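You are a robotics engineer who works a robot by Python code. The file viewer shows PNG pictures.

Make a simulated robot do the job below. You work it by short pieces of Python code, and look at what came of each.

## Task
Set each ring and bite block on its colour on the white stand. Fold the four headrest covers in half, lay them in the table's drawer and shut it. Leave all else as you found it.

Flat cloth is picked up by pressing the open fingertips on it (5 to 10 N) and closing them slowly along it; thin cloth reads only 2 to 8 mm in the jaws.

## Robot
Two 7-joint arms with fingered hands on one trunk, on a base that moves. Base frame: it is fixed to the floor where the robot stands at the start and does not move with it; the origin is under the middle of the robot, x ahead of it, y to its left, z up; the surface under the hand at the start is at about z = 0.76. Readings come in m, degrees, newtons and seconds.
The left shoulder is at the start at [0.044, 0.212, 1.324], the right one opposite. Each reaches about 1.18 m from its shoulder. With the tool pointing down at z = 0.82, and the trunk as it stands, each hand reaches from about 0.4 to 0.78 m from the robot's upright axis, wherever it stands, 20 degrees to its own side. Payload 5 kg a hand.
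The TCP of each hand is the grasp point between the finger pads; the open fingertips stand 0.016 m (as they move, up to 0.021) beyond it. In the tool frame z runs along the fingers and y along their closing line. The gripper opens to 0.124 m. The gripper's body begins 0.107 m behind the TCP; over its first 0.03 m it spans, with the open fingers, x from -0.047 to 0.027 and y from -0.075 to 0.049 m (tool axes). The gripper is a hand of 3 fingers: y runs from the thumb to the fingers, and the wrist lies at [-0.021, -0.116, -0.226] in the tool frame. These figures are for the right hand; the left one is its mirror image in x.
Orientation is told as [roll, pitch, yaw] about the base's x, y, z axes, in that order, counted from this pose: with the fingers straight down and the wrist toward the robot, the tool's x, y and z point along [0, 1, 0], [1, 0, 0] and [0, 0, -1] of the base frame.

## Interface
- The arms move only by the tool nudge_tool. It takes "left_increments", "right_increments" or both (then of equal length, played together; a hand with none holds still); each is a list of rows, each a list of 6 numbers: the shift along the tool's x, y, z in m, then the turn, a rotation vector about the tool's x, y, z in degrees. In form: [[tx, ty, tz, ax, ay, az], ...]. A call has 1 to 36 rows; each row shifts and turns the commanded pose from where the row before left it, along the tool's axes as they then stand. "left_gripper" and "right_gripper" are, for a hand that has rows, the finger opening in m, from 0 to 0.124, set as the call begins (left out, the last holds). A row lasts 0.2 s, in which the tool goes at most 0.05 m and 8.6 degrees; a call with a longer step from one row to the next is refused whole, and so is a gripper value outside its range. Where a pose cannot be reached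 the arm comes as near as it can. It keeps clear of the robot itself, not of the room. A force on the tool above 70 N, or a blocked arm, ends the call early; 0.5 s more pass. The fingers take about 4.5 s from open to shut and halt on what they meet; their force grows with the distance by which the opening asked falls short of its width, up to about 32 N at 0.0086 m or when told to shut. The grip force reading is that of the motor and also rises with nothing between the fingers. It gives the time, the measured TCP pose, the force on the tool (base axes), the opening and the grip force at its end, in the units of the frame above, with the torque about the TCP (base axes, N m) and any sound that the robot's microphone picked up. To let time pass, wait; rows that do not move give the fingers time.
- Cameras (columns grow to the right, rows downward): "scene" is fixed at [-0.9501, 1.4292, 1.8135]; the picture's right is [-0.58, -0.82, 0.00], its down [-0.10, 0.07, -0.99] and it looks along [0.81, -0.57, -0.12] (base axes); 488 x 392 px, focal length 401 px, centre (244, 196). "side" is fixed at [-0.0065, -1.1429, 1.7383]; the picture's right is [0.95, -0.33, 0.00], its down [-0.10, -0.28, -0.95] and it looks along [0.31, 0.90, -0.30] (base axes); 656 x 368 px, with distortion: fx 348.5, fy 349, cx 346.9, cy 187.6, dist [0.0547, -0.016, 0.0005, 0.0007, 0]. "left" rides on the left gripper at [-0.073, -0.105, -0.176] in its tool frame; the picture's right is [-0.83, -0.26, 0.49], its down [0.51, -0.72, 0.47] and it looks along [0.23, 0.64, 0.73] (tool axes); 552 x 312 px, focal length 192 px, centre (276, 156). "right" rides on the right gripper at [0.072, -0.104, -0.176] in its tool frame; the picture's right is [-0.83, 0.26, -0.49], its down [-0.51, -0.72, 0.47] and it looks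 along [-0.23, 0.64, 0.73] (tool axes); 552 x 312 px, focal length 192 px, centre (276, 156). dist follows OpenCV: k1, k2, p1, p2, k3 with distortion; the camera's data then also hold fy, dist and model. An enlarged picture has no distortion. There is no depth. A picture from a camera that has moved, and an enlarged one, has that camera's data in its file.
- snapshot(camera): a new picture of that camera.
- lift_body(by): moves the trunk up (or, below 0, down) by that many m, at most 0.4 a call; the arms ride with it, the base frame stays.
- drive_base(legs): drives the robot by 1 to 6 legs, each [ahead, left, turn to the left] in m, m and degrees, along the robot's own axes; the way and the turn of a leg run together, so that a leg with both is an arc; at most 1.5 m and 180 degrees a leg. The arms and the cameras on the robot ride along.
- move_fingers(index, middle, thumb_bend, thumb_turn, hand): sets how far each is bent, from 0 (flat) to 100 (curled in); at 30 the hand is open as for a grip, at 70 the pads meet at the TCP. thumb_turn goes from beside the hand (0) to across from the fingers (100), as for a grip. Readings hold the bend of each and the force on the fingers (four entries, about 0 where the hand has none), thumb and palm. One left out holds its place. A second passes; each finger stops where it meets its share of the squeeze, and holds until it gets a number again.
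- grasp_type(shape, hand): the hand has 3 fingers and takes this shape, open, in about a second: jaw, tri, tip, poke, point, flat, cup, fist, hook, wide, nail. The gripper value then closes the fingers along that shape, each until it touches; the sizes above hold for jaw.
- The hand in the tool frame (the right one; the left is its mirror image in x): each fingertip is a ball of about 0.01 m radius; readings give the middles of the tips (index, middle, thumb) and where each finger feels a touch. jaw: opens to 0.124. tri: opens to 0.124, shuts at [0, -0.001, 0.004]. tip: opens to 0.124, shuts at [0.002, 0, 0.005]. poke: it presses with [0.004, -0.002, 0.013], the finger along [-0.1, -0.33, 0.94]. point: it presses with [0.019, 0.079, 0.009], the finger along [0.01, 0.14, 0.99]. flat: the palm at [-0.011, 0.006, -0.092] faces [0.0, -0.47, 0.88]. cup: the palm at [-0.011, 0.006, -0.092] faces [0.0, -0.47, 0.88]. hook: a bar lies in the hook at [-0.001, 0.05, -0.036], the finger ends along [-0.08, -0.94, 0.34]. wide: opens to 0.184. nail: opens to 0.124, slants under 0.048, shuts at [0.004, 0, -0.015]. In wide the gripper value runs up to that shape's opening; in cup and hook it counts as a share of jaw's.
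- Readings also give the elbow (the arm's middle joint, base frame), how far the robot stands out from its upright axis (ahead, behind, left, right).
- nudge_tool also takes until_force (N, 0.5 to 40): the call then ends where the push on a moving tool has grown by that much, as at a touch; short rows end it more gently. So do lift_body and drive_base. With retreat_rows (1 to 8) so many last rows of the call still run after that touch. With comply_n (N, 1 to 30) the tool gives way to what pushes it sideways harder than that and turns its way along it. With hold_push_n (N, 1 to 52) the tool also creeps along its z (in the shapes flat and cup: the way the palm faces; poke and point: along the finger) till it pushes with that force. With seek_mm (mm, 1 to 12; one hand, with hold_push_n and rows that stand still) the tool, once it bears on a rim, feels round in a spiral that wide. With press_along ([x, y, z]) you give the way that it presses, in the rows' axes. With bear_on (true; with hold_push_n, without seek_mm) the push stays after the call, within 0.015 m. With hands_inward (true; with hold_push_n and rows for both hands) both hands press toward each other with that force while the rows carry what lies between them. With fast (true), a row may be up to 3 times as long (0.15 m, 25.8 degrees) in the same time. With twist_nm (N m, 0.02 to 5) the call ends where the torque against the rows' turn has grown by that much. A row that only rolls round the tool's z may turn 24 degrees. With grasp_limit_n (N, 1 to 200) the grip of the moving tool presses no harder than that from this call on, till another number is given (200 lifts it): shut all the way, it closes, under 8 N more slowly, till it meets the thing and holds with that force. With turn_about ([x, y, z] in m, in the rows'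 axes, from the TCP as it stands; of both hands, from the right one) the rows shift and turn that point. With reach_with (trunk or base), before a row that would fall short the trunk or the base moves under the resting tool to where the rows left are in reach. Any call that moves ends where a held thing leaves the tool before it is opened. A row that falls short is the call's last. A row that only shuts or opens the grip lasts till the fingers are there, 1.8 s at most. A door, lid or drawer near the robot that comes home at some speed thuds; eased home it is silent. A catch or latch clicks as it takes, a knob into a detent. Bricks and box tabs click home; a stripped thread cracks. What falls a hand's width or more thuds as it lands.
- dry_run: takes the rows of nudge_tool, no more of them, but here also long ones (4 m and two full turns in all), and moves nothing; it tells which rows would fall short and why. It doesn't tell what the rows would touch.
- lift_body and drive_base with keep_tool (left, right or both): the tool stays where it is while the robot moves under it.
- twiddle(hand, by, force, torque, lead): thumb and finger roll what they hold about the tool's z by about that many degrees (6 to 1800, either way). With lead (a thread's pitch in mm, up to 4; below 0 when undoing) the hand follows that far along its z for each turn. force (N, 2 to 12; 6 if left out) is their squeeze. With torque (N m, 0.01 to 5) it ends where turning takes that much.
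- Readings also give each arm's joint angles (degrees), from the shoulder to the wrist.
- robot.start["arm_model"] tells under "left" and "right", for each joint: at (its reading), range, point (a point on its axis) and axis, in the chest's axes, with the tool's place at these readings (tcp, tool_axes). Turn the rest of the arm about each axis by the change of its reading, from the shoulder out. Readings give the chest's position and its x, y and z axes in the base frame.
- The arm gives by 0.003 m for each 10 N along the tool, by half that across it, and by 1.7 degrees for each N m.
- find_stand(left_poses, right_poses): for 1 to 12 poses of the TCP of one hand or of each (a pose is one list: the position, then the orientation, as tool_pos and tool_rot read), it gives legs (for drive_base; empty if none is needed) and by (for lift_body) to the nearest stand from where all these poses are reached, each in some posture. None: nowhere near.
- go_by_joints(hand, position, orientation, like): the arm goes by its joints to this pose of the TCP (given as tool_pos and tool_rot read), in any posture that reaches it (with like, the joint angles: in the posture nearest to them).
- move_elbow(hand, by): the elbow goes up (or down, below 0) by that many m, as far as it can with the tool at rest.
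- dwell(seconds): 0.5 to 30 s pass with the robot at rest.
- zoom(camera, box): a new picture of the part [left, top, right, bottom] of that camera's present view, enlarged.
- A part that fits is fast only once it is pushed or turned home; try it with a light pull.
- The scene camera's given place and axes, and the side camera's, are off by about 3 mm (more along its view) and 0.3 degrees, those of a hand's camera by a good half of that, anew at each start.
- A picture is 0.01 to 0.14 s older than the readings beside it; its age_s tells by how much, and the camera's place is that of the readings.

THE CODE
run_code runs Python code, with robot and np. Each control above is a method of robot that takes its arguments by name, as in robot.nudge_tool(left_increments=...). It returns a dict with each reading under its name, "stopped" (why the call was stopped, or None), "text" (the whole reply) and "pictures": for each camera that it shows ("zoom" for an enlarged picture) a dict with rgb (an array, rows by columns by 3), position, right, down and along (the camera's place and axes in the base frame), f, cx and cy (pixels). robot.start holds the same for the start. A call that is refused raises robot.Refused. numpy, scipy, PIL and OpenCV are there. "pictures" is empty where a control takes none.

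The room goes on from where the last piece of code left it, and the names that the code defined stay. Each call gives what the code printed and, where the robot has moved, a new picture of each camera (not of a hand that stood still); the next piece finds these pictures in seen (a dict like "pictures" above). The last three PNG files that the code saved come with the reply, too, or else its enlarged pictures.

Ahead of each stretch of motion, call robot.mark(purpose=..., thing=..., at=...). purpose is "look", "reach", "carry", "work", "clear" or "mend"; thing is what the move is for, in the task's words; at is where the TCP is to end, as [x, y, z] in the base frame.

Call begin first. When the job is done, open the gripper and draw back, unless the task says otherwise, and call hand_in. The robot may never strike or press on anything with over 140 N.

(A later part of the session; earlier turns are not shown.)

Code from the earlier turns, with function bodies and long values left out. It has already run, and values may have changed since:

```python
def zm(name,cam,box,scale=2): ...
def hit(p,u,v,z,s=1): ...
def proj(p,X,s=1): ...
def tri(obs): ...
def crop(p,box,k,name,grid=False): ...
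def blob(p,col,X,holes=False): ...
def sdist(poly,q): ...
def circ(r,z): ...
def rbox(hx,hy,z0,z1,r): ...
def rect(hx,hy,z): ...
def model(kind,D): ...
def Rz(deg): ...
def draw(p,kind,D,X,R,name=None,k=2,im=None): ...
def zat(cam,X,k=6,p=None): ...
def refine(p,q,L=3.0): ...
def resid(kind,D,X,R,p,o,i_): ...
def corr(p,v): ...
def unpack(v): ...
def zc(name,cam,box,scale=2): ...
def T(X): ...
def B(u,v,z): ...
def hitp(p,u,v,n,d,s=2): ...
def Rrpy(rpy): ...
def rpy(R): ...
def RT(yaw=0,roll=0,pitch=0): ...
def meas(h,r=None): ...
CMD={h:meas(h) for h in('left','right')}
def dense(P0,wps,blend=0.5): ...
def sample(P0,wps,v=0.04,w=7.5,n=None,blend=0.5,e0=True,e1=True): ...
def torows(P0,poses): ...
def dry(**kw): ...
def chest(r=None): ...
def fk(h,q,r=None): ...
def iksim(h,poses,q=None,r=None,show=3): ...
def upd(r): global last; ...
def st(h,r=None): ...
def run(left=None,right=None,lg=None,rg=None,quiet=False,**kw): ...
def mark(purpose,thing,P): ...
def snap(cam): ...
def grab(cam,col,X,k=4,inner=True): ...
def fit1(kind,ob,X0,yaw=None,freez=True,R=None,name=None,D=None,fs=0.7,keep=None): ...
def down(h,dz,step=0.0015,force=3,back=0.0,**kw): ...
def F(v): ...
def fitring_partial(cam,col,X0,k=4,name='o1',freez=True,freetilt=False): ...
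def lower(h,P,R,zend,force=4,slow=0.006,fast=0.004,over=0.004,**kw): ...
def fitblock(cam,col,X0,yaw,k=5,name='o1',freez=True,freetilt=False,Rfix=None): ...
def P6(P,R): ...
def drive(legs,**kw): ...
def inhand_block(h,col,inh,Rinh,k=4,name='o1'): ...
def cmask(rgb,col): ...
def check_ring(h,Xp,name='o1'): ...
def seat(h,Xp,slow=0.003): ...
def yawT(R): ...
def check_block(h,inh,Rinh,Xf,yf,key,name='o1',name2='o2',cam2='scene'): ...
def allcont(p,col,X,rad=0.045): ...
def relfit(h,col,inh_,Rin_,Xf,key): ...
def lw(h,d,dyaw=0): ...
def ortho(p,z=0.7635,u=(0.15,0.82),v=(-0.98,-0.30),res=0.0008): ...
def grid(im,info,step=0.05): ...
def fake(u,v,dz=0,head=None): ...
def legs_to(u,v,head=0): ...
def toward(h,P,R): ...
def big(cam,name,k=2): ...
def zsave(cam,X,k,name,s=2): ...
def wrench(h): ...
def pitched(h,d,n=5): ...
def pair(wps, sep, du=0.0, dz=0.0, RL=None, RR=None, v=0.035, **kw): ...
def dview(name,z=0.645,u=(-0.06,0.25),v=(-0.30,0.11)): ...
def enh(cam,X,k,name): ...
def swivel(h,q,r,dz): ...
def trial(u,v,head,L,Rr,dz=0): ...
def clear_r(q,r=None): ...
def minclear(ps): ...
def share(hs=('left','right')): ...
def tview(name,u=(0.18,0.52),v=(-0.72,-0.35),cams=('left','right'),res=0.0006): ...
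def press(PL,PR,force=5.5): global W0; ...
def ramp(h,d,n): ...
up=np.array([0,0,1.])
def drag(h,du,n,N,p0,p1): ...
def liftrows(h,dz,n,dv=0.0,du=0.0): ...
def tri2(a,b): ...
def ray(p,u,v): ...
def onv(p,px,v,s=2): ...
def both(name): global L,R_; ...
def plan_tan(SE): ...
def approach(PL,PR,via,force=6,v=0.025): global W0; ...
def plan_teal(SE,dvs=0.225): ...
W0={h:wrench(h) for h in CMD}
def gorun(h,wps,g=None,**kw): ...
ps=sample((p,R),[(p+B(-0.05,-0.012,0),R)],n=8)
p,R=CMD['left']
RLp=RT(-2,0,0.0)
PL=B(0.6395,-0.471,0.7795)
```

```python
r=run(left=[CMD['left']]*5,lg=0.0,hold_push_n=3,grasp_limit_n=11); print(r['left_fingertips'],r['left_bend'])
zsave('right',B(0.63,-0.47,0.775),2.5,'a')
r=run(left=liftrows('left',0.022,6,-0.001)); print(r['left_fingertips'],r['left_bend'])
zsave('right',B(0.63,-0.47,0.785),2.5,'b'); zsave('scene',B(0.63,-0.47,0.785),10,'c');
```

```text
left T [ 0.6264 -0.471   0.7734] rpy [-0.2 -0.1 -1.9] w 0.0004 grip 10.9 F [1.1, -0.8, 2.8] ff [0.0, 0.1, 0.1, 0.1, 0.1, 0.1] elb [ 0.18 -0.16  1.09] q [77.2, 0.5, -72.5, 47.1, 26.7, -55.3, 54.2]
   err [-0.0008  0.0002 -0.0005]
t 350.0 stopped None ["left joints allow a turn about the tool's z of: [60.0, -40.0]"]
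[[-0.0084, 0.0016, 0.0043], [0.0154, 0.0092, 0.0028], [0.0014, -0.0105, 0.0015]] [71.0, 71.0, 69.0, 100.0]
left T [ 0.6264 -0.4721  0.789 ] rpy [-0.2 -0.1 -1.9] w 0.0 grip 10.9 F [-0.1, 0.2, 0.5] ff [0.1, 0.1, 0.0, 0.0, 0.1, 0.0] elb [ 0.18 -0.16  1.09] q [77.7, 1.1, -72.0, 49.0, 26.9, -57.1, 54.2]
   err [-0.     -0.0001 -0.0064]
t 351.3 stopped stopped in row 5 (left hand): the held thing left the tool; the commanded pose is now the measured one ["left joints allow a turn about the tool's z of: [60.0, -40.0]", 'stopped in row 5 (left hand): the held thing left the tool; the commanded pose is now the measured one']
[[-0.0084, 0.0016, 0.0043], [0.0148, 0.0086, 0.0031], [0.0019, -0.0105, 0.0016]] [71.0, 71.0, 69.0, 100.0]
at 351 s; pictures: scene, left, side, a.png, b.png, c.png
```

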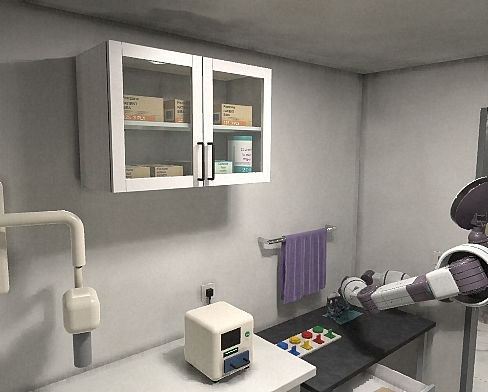

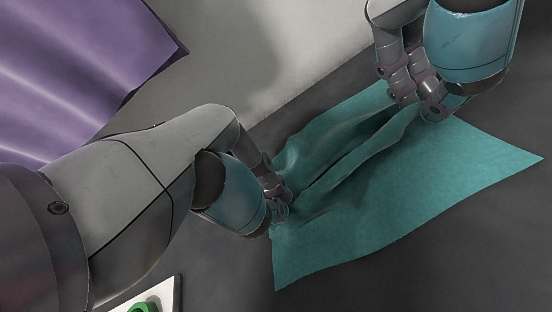

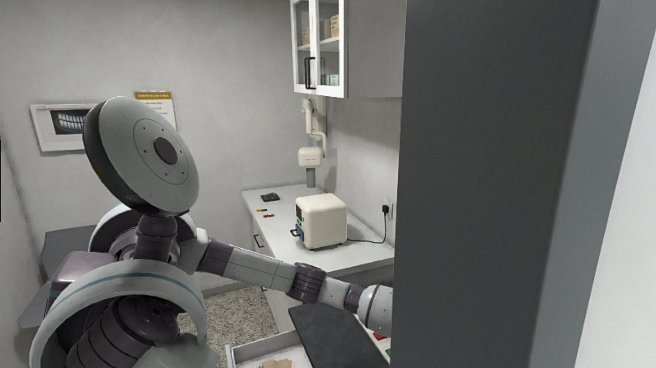

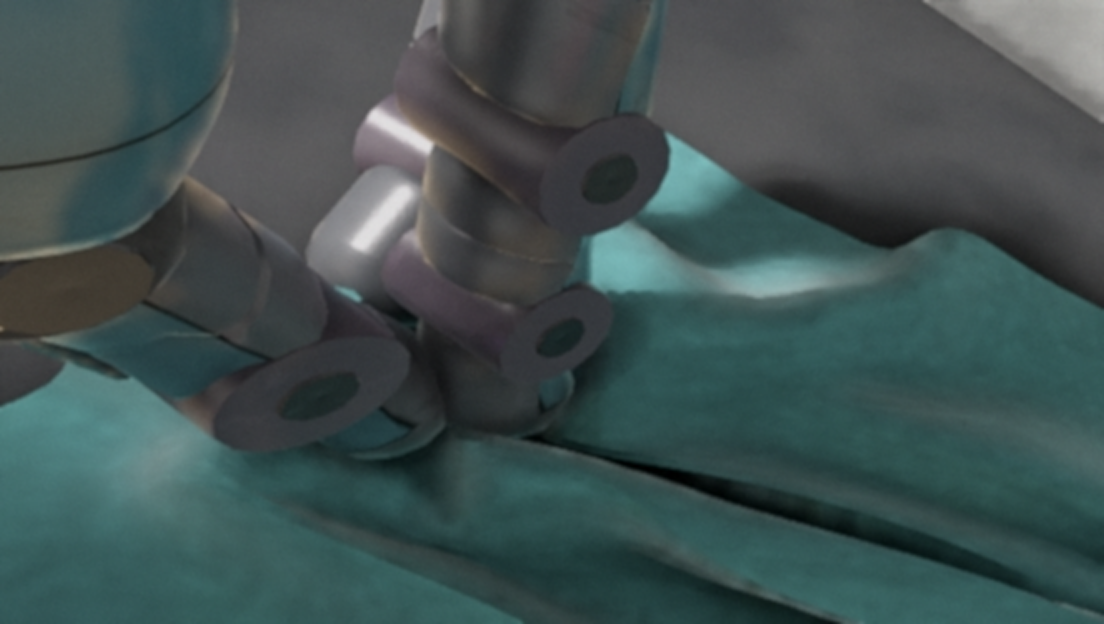

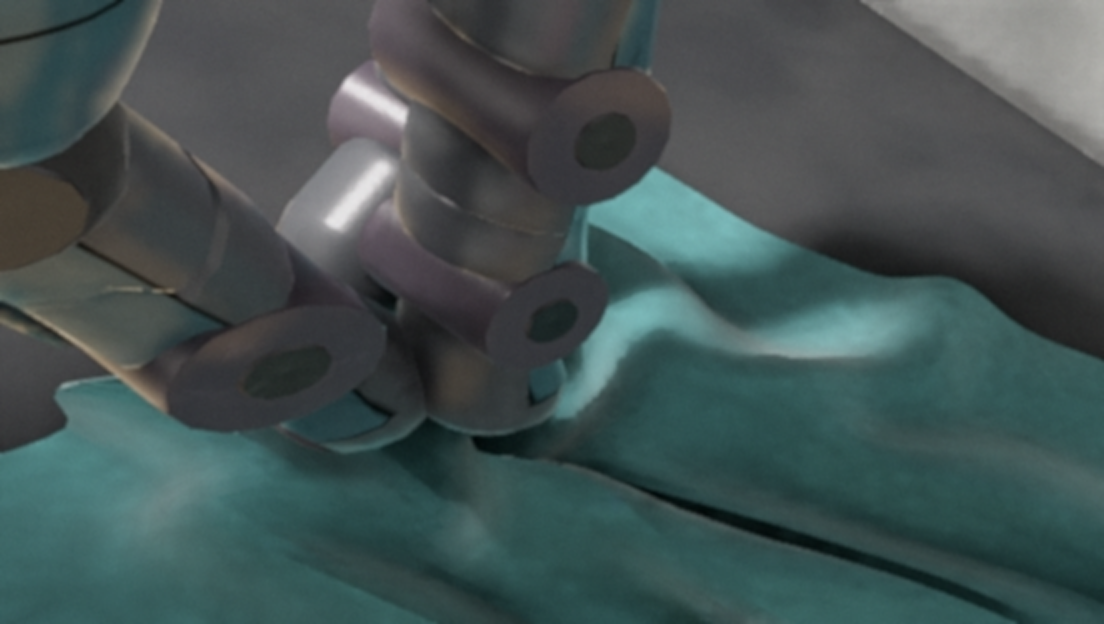

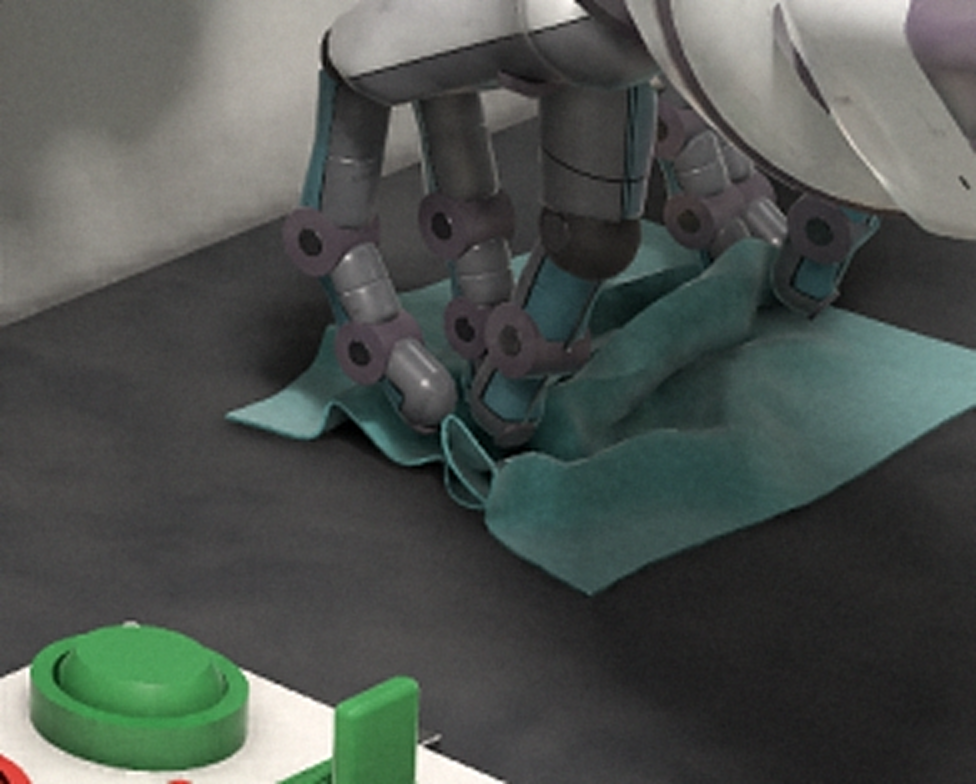

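```python
pz=zsave('scene',B(0.63,-0.45,0.775),14,'c'); zsave('left',B(0.625,-0.49,0.775),3.5,'a'); tview('b',u=(0.50,0.76),v=(-0.70,-0.40),res=0.0005)
```

```text
at 351 s; pictures: c.png, a.png, b.png
```

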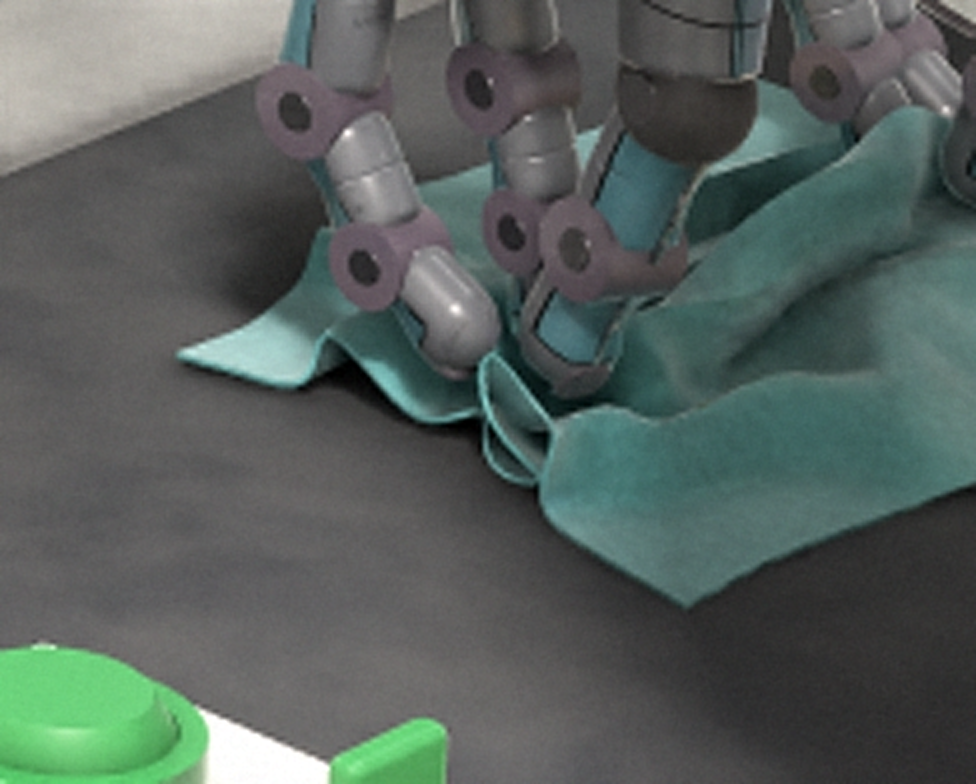

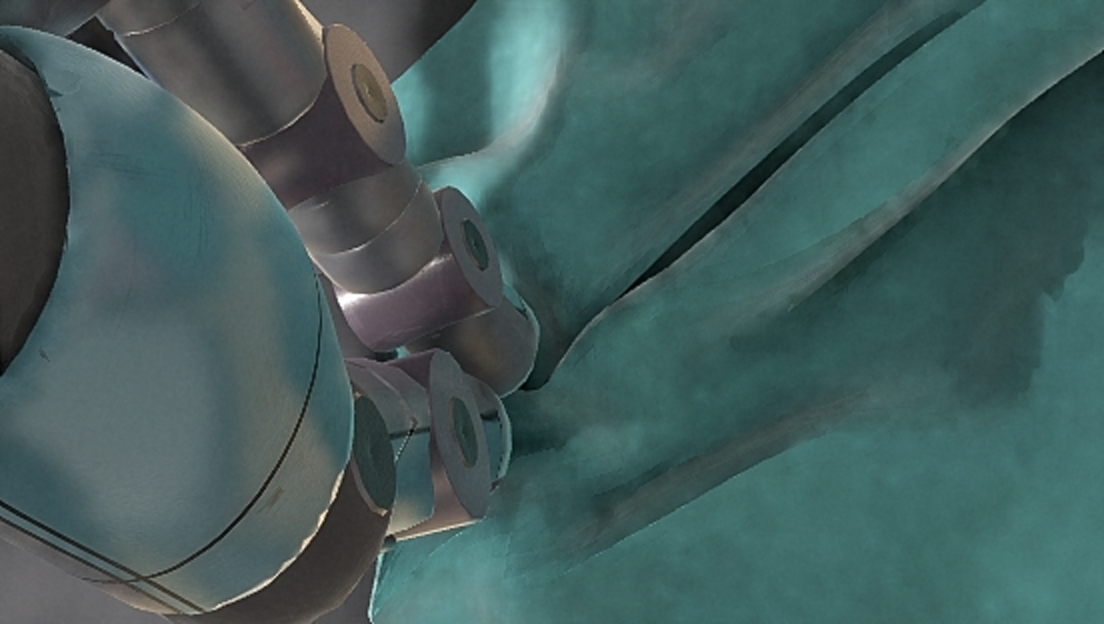

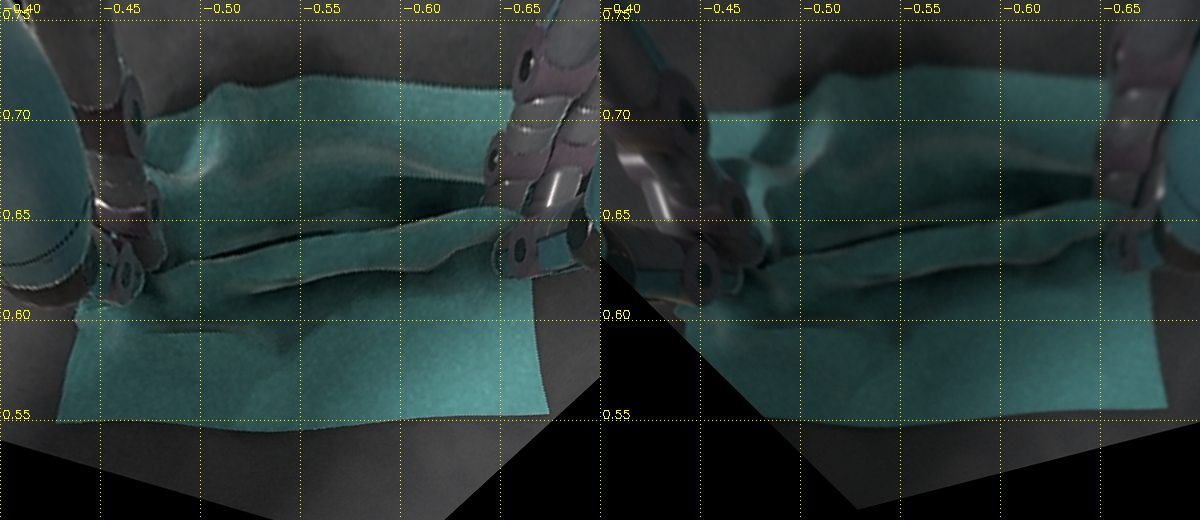

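```python
mark('mend','teal headrest cover',B(0.635,-0.655,0.875))
CMD['right']=meas('right'); CMD['left']=meas('left')
r1=sample(CMD['right'],[(B(0.638,-0.660,0.885),RT(2))],v=0.014)
l1=sample(CMD['left'],[(B(0.615,-0.465,0.835),RT(-5))],n=len(r1))
minclear(r1); print(dry(left=l1,right=r1)['text'].split('\n')[0])
r=run(left=l1,right=r1,lg=0.045)
tview('b',u=(0.50,0.76),v=(-0.70,-0.40),res=0.0005); both('a'); pz=zsave('scene',B(0.63,-0.52,0.80),7,'c')
```

```text
wall clearance 0.085 elbow [ 0.09 -0.78  1.06]
every row is in reach
left T [ 0.6156 -0.4652  0.8347] rpy [ 0.1 -0.2 -4.8] w 0.0445 grip 0.0 F [-0.3, 0.2, 0.0] ff [0.0, 0.0, 0.0, 0.1, 0.0, 0.0] elb [ 0.19 -0.12  1.1 ] q [78.6, 5.2, -70.7, 58.3, 28.5, -61.9, 51.8]
   err [ 0.0006 -0.0002 -0.0003]
right T [ 0.6377 -0.6607  0.8847] rpy [-0.1  0.2  1.9] w 0.0049 grip 10.2 F [-0.1, 0.1, -0.3] ff [0.1, 0.0, 0.1, 0.1, 0.0, 0.0] elb [ 0.09 -0.78  1.06] q [64.9, 30.6, -34.2, 69.2, 35.8, -64.4, 15.5]
   err [-0.0003 -0.0007 -0.0003]
t 353.9 stopped None ["left joints allow a turn about the tool's z of: [70.0, -40.0]", "right joints allow a turn about the tool's z of: [70.0, -70.0]"]
at 354 s; pictures: scene, right, left, side, b.png, a.png, c.png
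```

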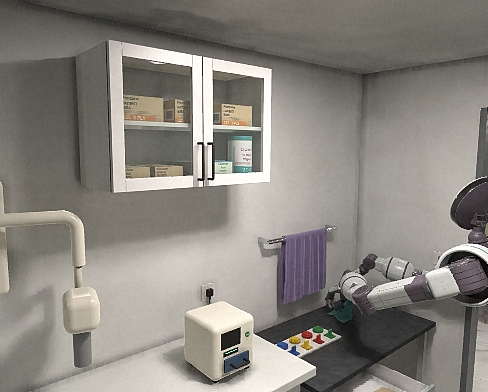

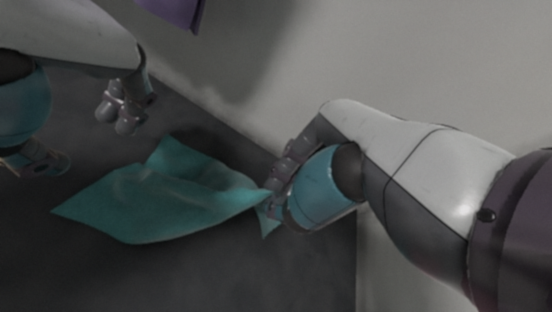

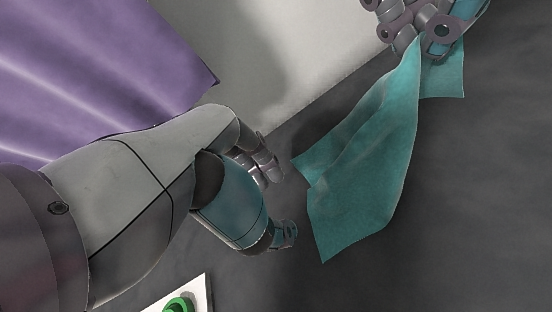

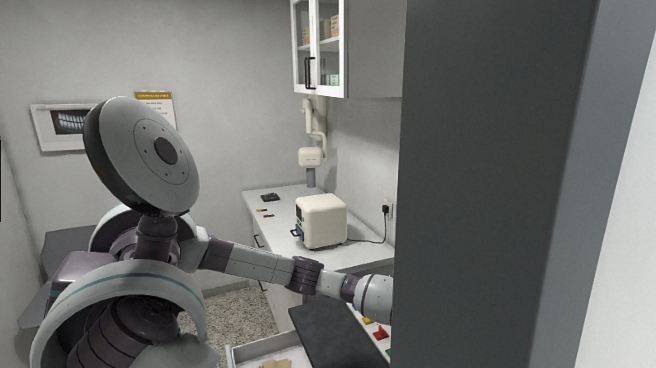

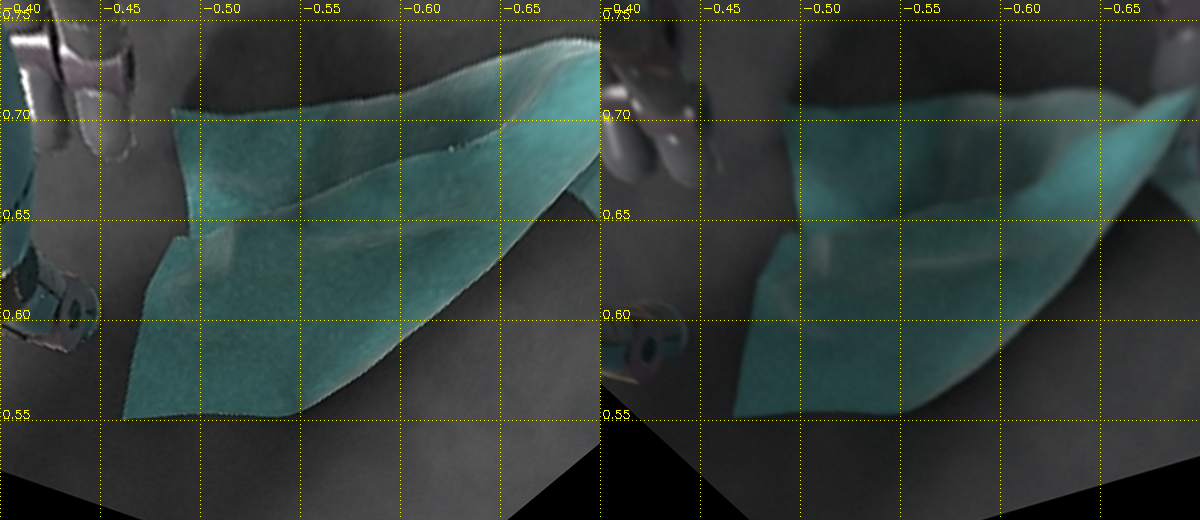

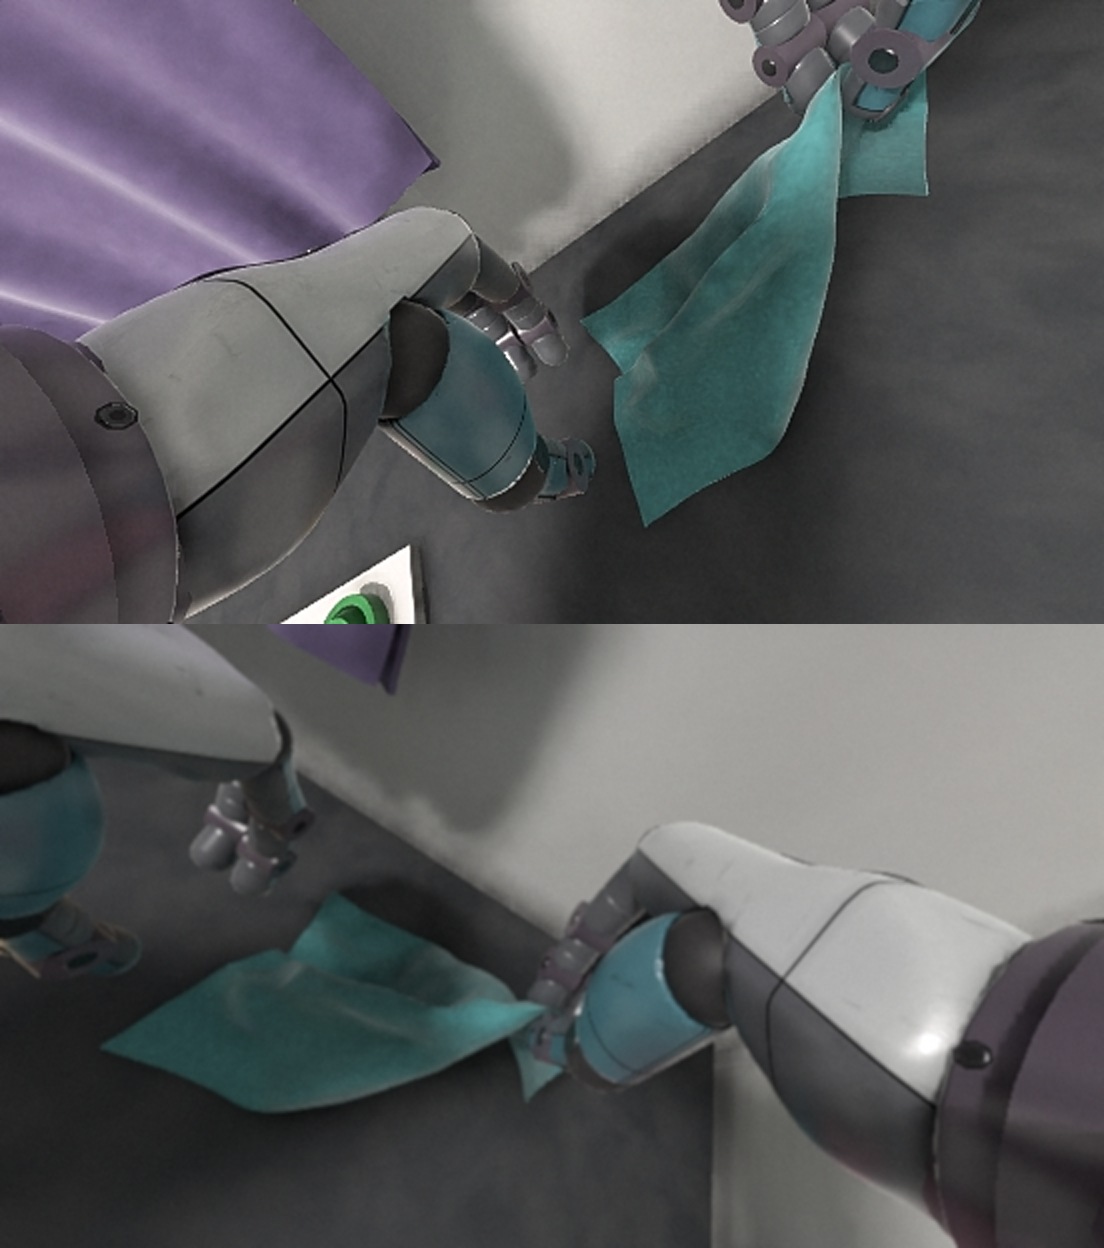

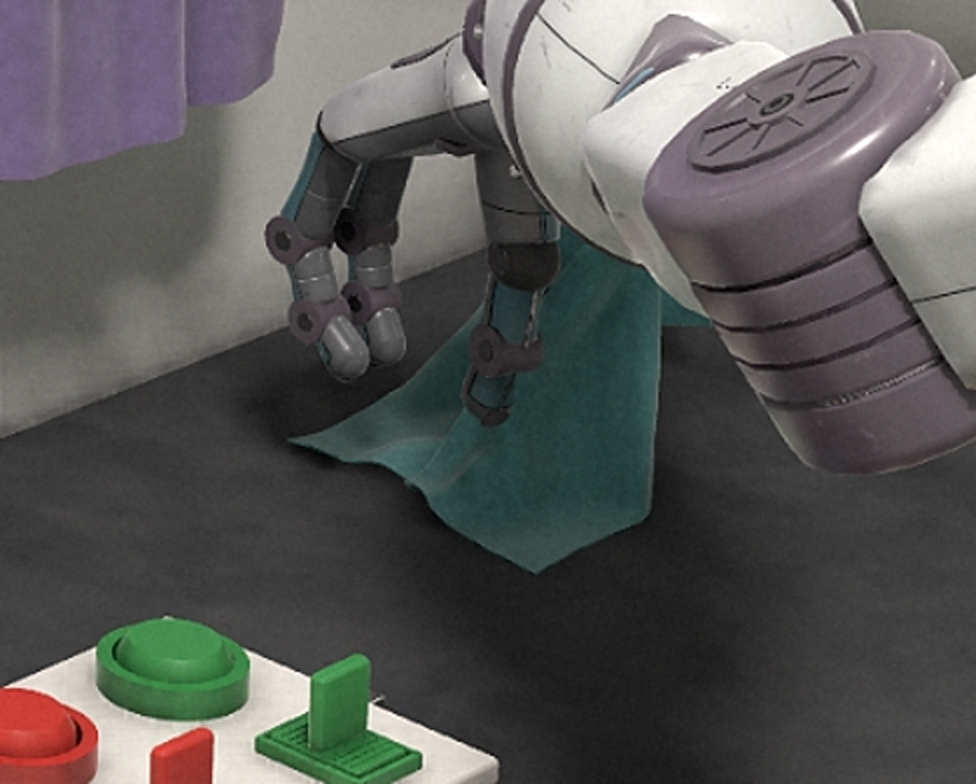

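```python
RLp=RT(-6,0,3.0); PL=B(0.543,-0.491,0.7805)
l1=sample(CMD['left'],[(PL+B(0.004,0.004,0.03),RLp),(PL+0.006*up,RLp),(PL,RLp)],v=0.024)
l2=sample(l1[-1],[(PL+B(-0.092,-0.004,-0.004),RLp)],n=12)
r2=[CMD['right']]*len(l1)+sample(CMD['right'],[(B(0.585,-0.662,0.862),RT(4))],n=12)
minclear(r2); print(dry(left=l1+l2,right=r2)['text'].split('\n')[0])
```

```text
wall clearance 0.055 elbow [ 0.05 -0.81  1.04]
every row is in reach
at 354 s; pictures: scene, side
```

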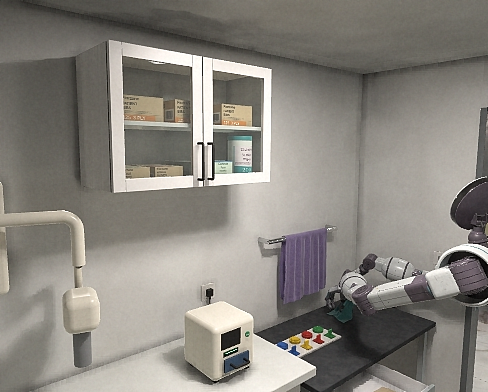

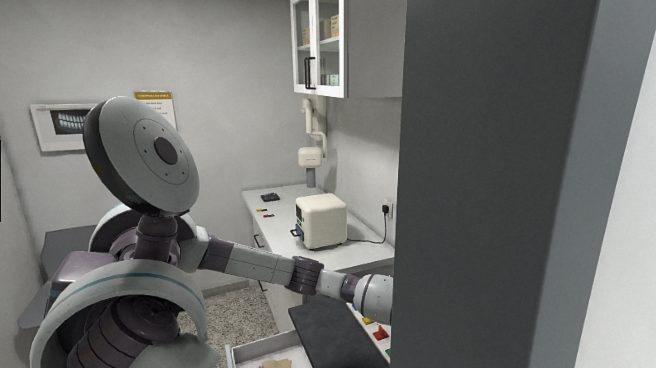

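```python
RLp=RT(-6,0,2.5); PL=B(0.527,-0.489,0.781)
mark('mend','teal headrest cover',B(0.435,-0.493,0.776))
r=run(left=sample(CMD['left'],[(PL+B(0.004,0.004,0.03),RLp),(PL+0.006*up,RLp),(PL,RLp)],v=0.024),lg=0.075,quiet=True); W0['left']=wrench('left')
r=run(left=[CMD['left']]*5,hold_push_n=4.5); share(('left',))
p,R=CMD['left']
r=run(left=sample((p,R),[(p+B(-0.06,-0.003,0),R)],n=9),right=sample(CMD['right'],[(B(0.604,-0.661,0.872),RT(3))],n=9)); share(('left',))
tview('b',u=(0.42,0.76),v=(-0.70,-0.40),res=0.0006); pz=zsave('scene',B(0.58,-0.50,0.79),7,'c')
```

```text
t 355.9 stopped None ["left joints allow a turn about the tool's z of: [100.0, -80.0]"]
left T [ 0.5274 -0.4895  0.7761] rpy [-0.   2.  -6.2] w 0.0749 grip 0.1 F [-0.5, 0.5, 3.7] ff [0.0, 0.1, 0.0, 0.1, 0.0, 0.0] elb [ 0.16 -0.1   1.06] q [72.5, 7.7, -73.8, 68.9, 24.4, -65.6, 58.3]
   err [ 0.0004 -0.0005 -0.0049]
t 357.4 stopped None ["left joints allow a turn about the tool's z of: [100.0, -80.0]"]
left F [-0.1  0.6  3.6] tau [ 0.   -0.1   0.01] centre of pressure u,v 0.0285 -0.0023 [[-0.0077, 0.0469, 0.0053], [0.0164, 0.0477, 0.0047], [0.0008, -0.0486, 0.0041]]
left T [ 0.4684 -0.4926  0.7762] rpy [ 0.   1.8 -6.3] w 0.076 grip 0.1 F [2.6, 0.2, 5.1] ff [0.0, 0.0, 0.0, 0.0, 0.0, 0.0] elb [ 0.14 -0.08  1.04] q [69.6, 11.0, -75.1, 79.7, 21.0, -71.0, 63.4]
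   err [ 0.001  -0.0001  0.0001]
right T [ 0.6038 -0.6611  0.8716] rpy [-0.1  0.1  2.9] w 0.0049 grip 9.7 F [0.0, 0.1, 0.0] ff [0.1, 0.1, 0.0, 0.0, 0.0, 0.0] elb [ 0.07 -0.81  1.05] q [60.8, 33.8, -34.5, 75.7, 36.4, -64.5, 17.6]
   err [-0.0002 -0.0001 -0.0004]
t 359.8 stopped None ["left joints allow a turn about the tool's z of: [130.0, -100.0]", "right joints allow a turn about the tool's z of: [130.0, -90.0]"]
left F [2.9 0.  5. ] tau [ 0.03 -0.2  -0.03] centre of pressure u,v 0.032 0.0062 [[-0.0077, 0.0469, 0.0053], [0.0164, 0.0477, 0.0047], [0.0012, -0.0491, 0.0038]]
at 360 s; pictures: scene, right, left, side, b.png, c.png
```

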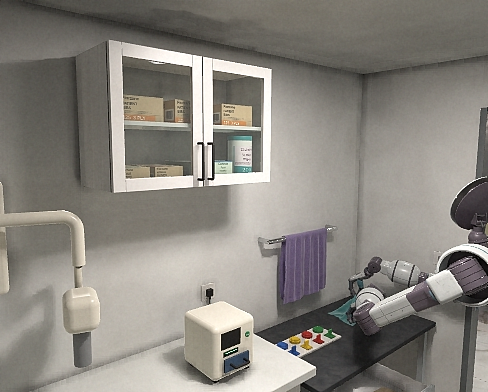

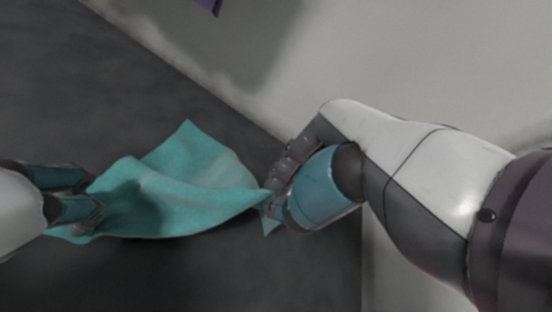

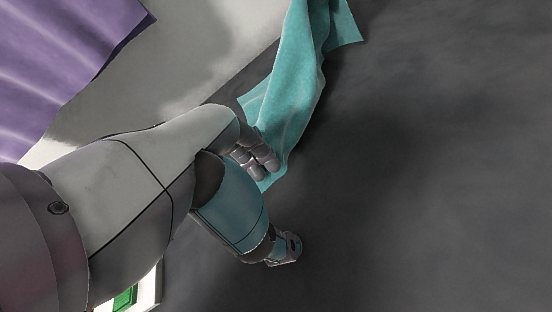

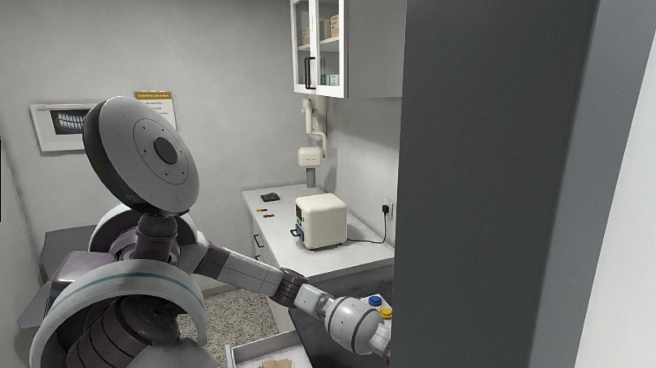

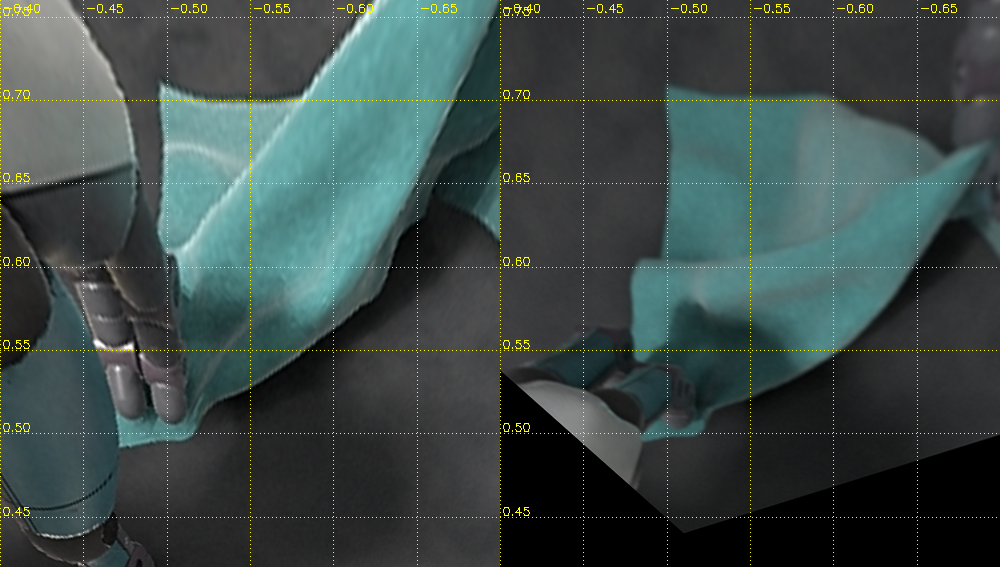

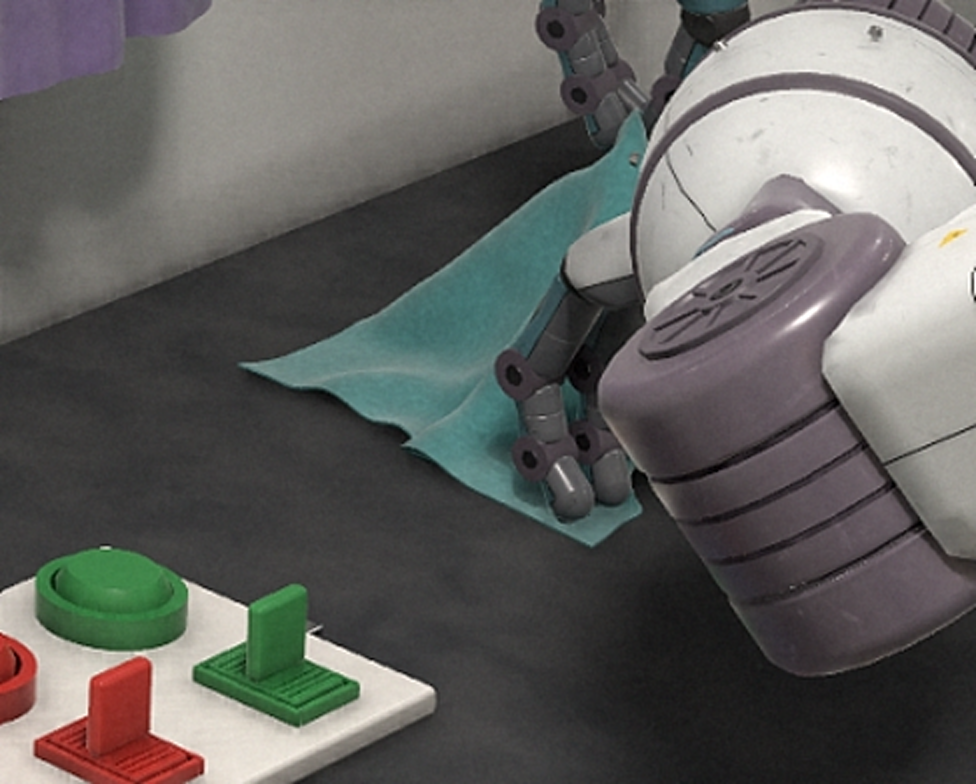

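```python
p,R=CMD['left']
r=run(left=sample((p,R),[(p+B(-0.036,-0.004,0),R)],n=6),right=sample(CMD['right'],[(B(0.582,-0.660,0.862),RT(4))],n=6)); share(('left',))
tview('b',u=(0.42,0.76),v=(-0.70,-0.40),res=0.0006); pz=zsave('scene',B(0.57,-0.50,0.79),8,'c')
```

```text
left T [ 0.4326 -0.4963  0.7767] rpy [ 0.   1.8 -6.2] w 0.076 grip 0.0 F [2.2, 0.6, 6.0] ff [0.1, 0.0, 0.0, 0.0, 0.0, 0.0] elb [ 0.13 -0.07  1.03] q [67.6, 12.2, -75.4, 85.2, 18.9, -74.3, 65.7]
   err [0.0012 0.0002 0.0006]
right T [ 0.5816 -0.6598  0.8623] rpy [-0.2  0.1  3.8] w 0.0049 grip 10.6 F [0.0, 0.4, -0.2] ff [0.0, 0.0, 0.1, 0.1, 0.0, 0.0] elb [ 0.05 -0.82  1.04] q [58.0, 35.4, -34.1, 79.6, 36.5, -64.4, 18.3]
   err [-0.0004  0.0002  0.0003]
t 361.4 stopped None ["left joints allow a turn about the tool's z of: [150.0, -80.0]", "right joints allow a turn about the tool's z of: [140.0, -100.0]"]
left F [2.6 0.5 5.9] tau [ 0.06 -0.24  0.02] centre of pressure u,v 0.0336 0.0088 [[-0.0077, 0.0469, 0.0053], [0.0164, 0.0477, 0.0047], [0.0012, -0.0491, 0.0038]]
at 362 s; pictures: scene, right, left, side, b.png, c.png
```

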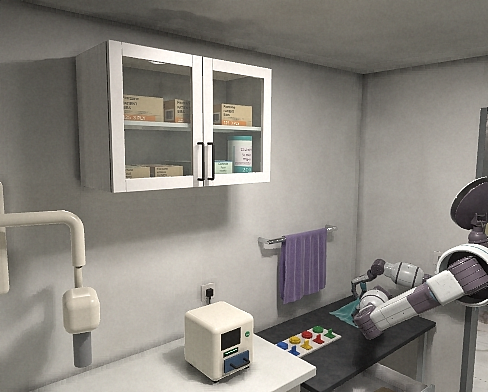

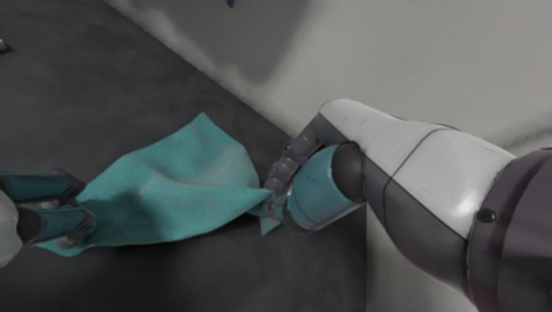

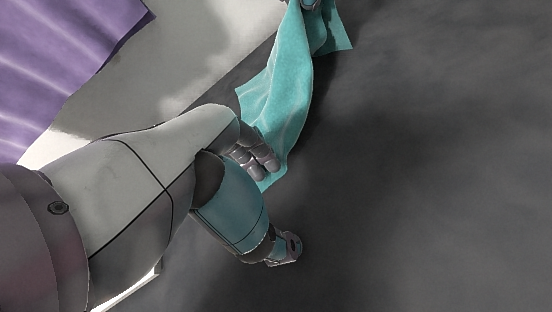

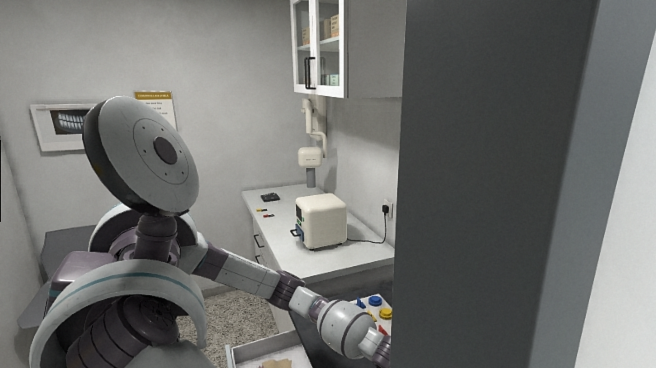

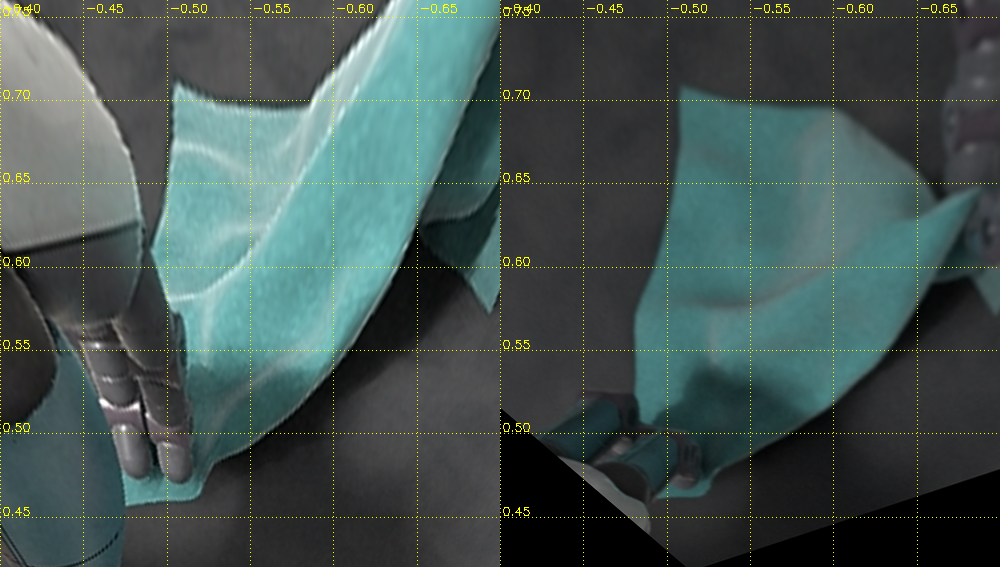

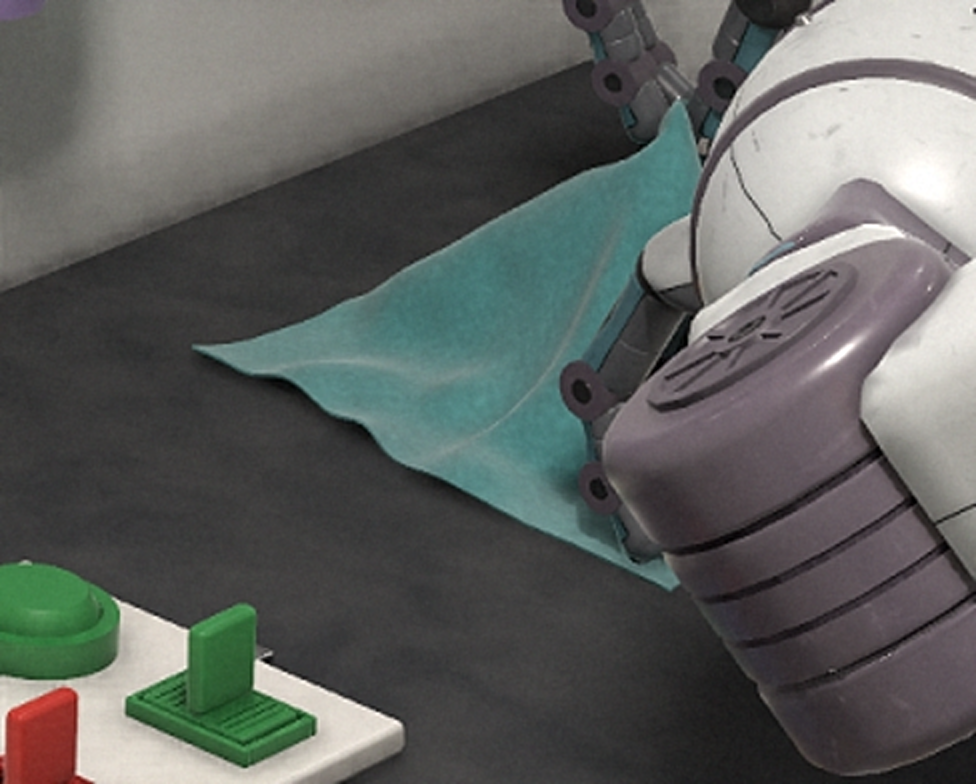

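```python
p,R=CMD['left']; RLp=RT(-11,0,-0.1); PL=B(0.586,-0.516,0.7795)
wps=[(p+0.03*up+B(0.002,0,0),R),(PL+B(-0.02,0.008,0.032),RLp),(PL+0.008*up,RLp)]
ps=sample(CMD['left'],wps,v=0.03)
print(dry(left=ps+[(PL-0.006*up,RLp)])['text'].split('\n')[0])
mark('reach','teal headrest cover',PL)
r=gorun('left',wps,g=0.048,v=0.03)
CMD['left']=meas('left')
r=run(left=sample(CMD['left'],[(PL,RLp)],n=3),quiet=True); W0['left']=wrench('left')
r=run(left=[CMD['left']]*5,hold_push_n=5,grasp_limit_n=200); share(('left',))
tview('b',u=(0.42,0.76),v=(-0.70,-0.40),res=0.0006); zsave('scene',B(0.585,-0.51,0.785),10,'c'); st('right')
```

```text
every row is in reach
t 363.9 stopped None ["left joints allow a turn about the tool's z of: [70.0, -30.0]"]
left T [ 0.5858 -0.5148  0.7859] rpy [  0.1   0.5 -10.7] w 0.0483 grip 0.1 F [0.1, 0.2, 0.4] ff [0.0, 0.0, 0.1, 0.1, 0.1, 0.0] elb [ 0.18 -0.16  1.08] q [76.0, 1.4, -72.8, 54.9, 28.1, -57.3, 49.1]
t 365.0 stopped None ["left joints allow a turn about the tool's z of: [60.0, -40.0]"]
left T [ 0.5863 -0.5162  0.7735] rpy [ -0.2   0.  -11.2] w 0.0486 grip 0.0 F [-0.3, 0.3, 6.2] ff [0.0, 0.0, 0.0, 0.0, 0.1, 0.1] elb [ 0.17 -0.16  1.08] q [75.3, 0.9, -72.8, 53.4, 27.6, -55.2, 48.6]
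   err [ 0.0003 -0.0002 -0.006 ]
t 366.2 stopped None ["left joints allow a turn about the tool's z of: [60.0, -40.0]"]
left F [-0.7  0.4  6.3] tau [ 0.05 -0.02  0.03] centre of pressure u,v 0.0055 0.0068 [[-0.0082, 0.0333, 0.0046], [0.0161, 0.0336, 0.0044], [0.0003, -0.0356, 0.0043]]
right T [ 0.5812 -0.6596  0.8624] rpy [-0.1  0.1  3.9] w 0.0049 grip 9.7 F [0.0, 0.2, -0.2] ff [0.1, 0.1, 0.0, 0.0, 0.0, 0.1] elb [ 0.05 -0.82  1.04] q [58.0, 35.4, -34.1, 79.5, 36.5, -64.4, 18.2]
at 366 s; pictures: scene, left, side, b.png, c.png
```

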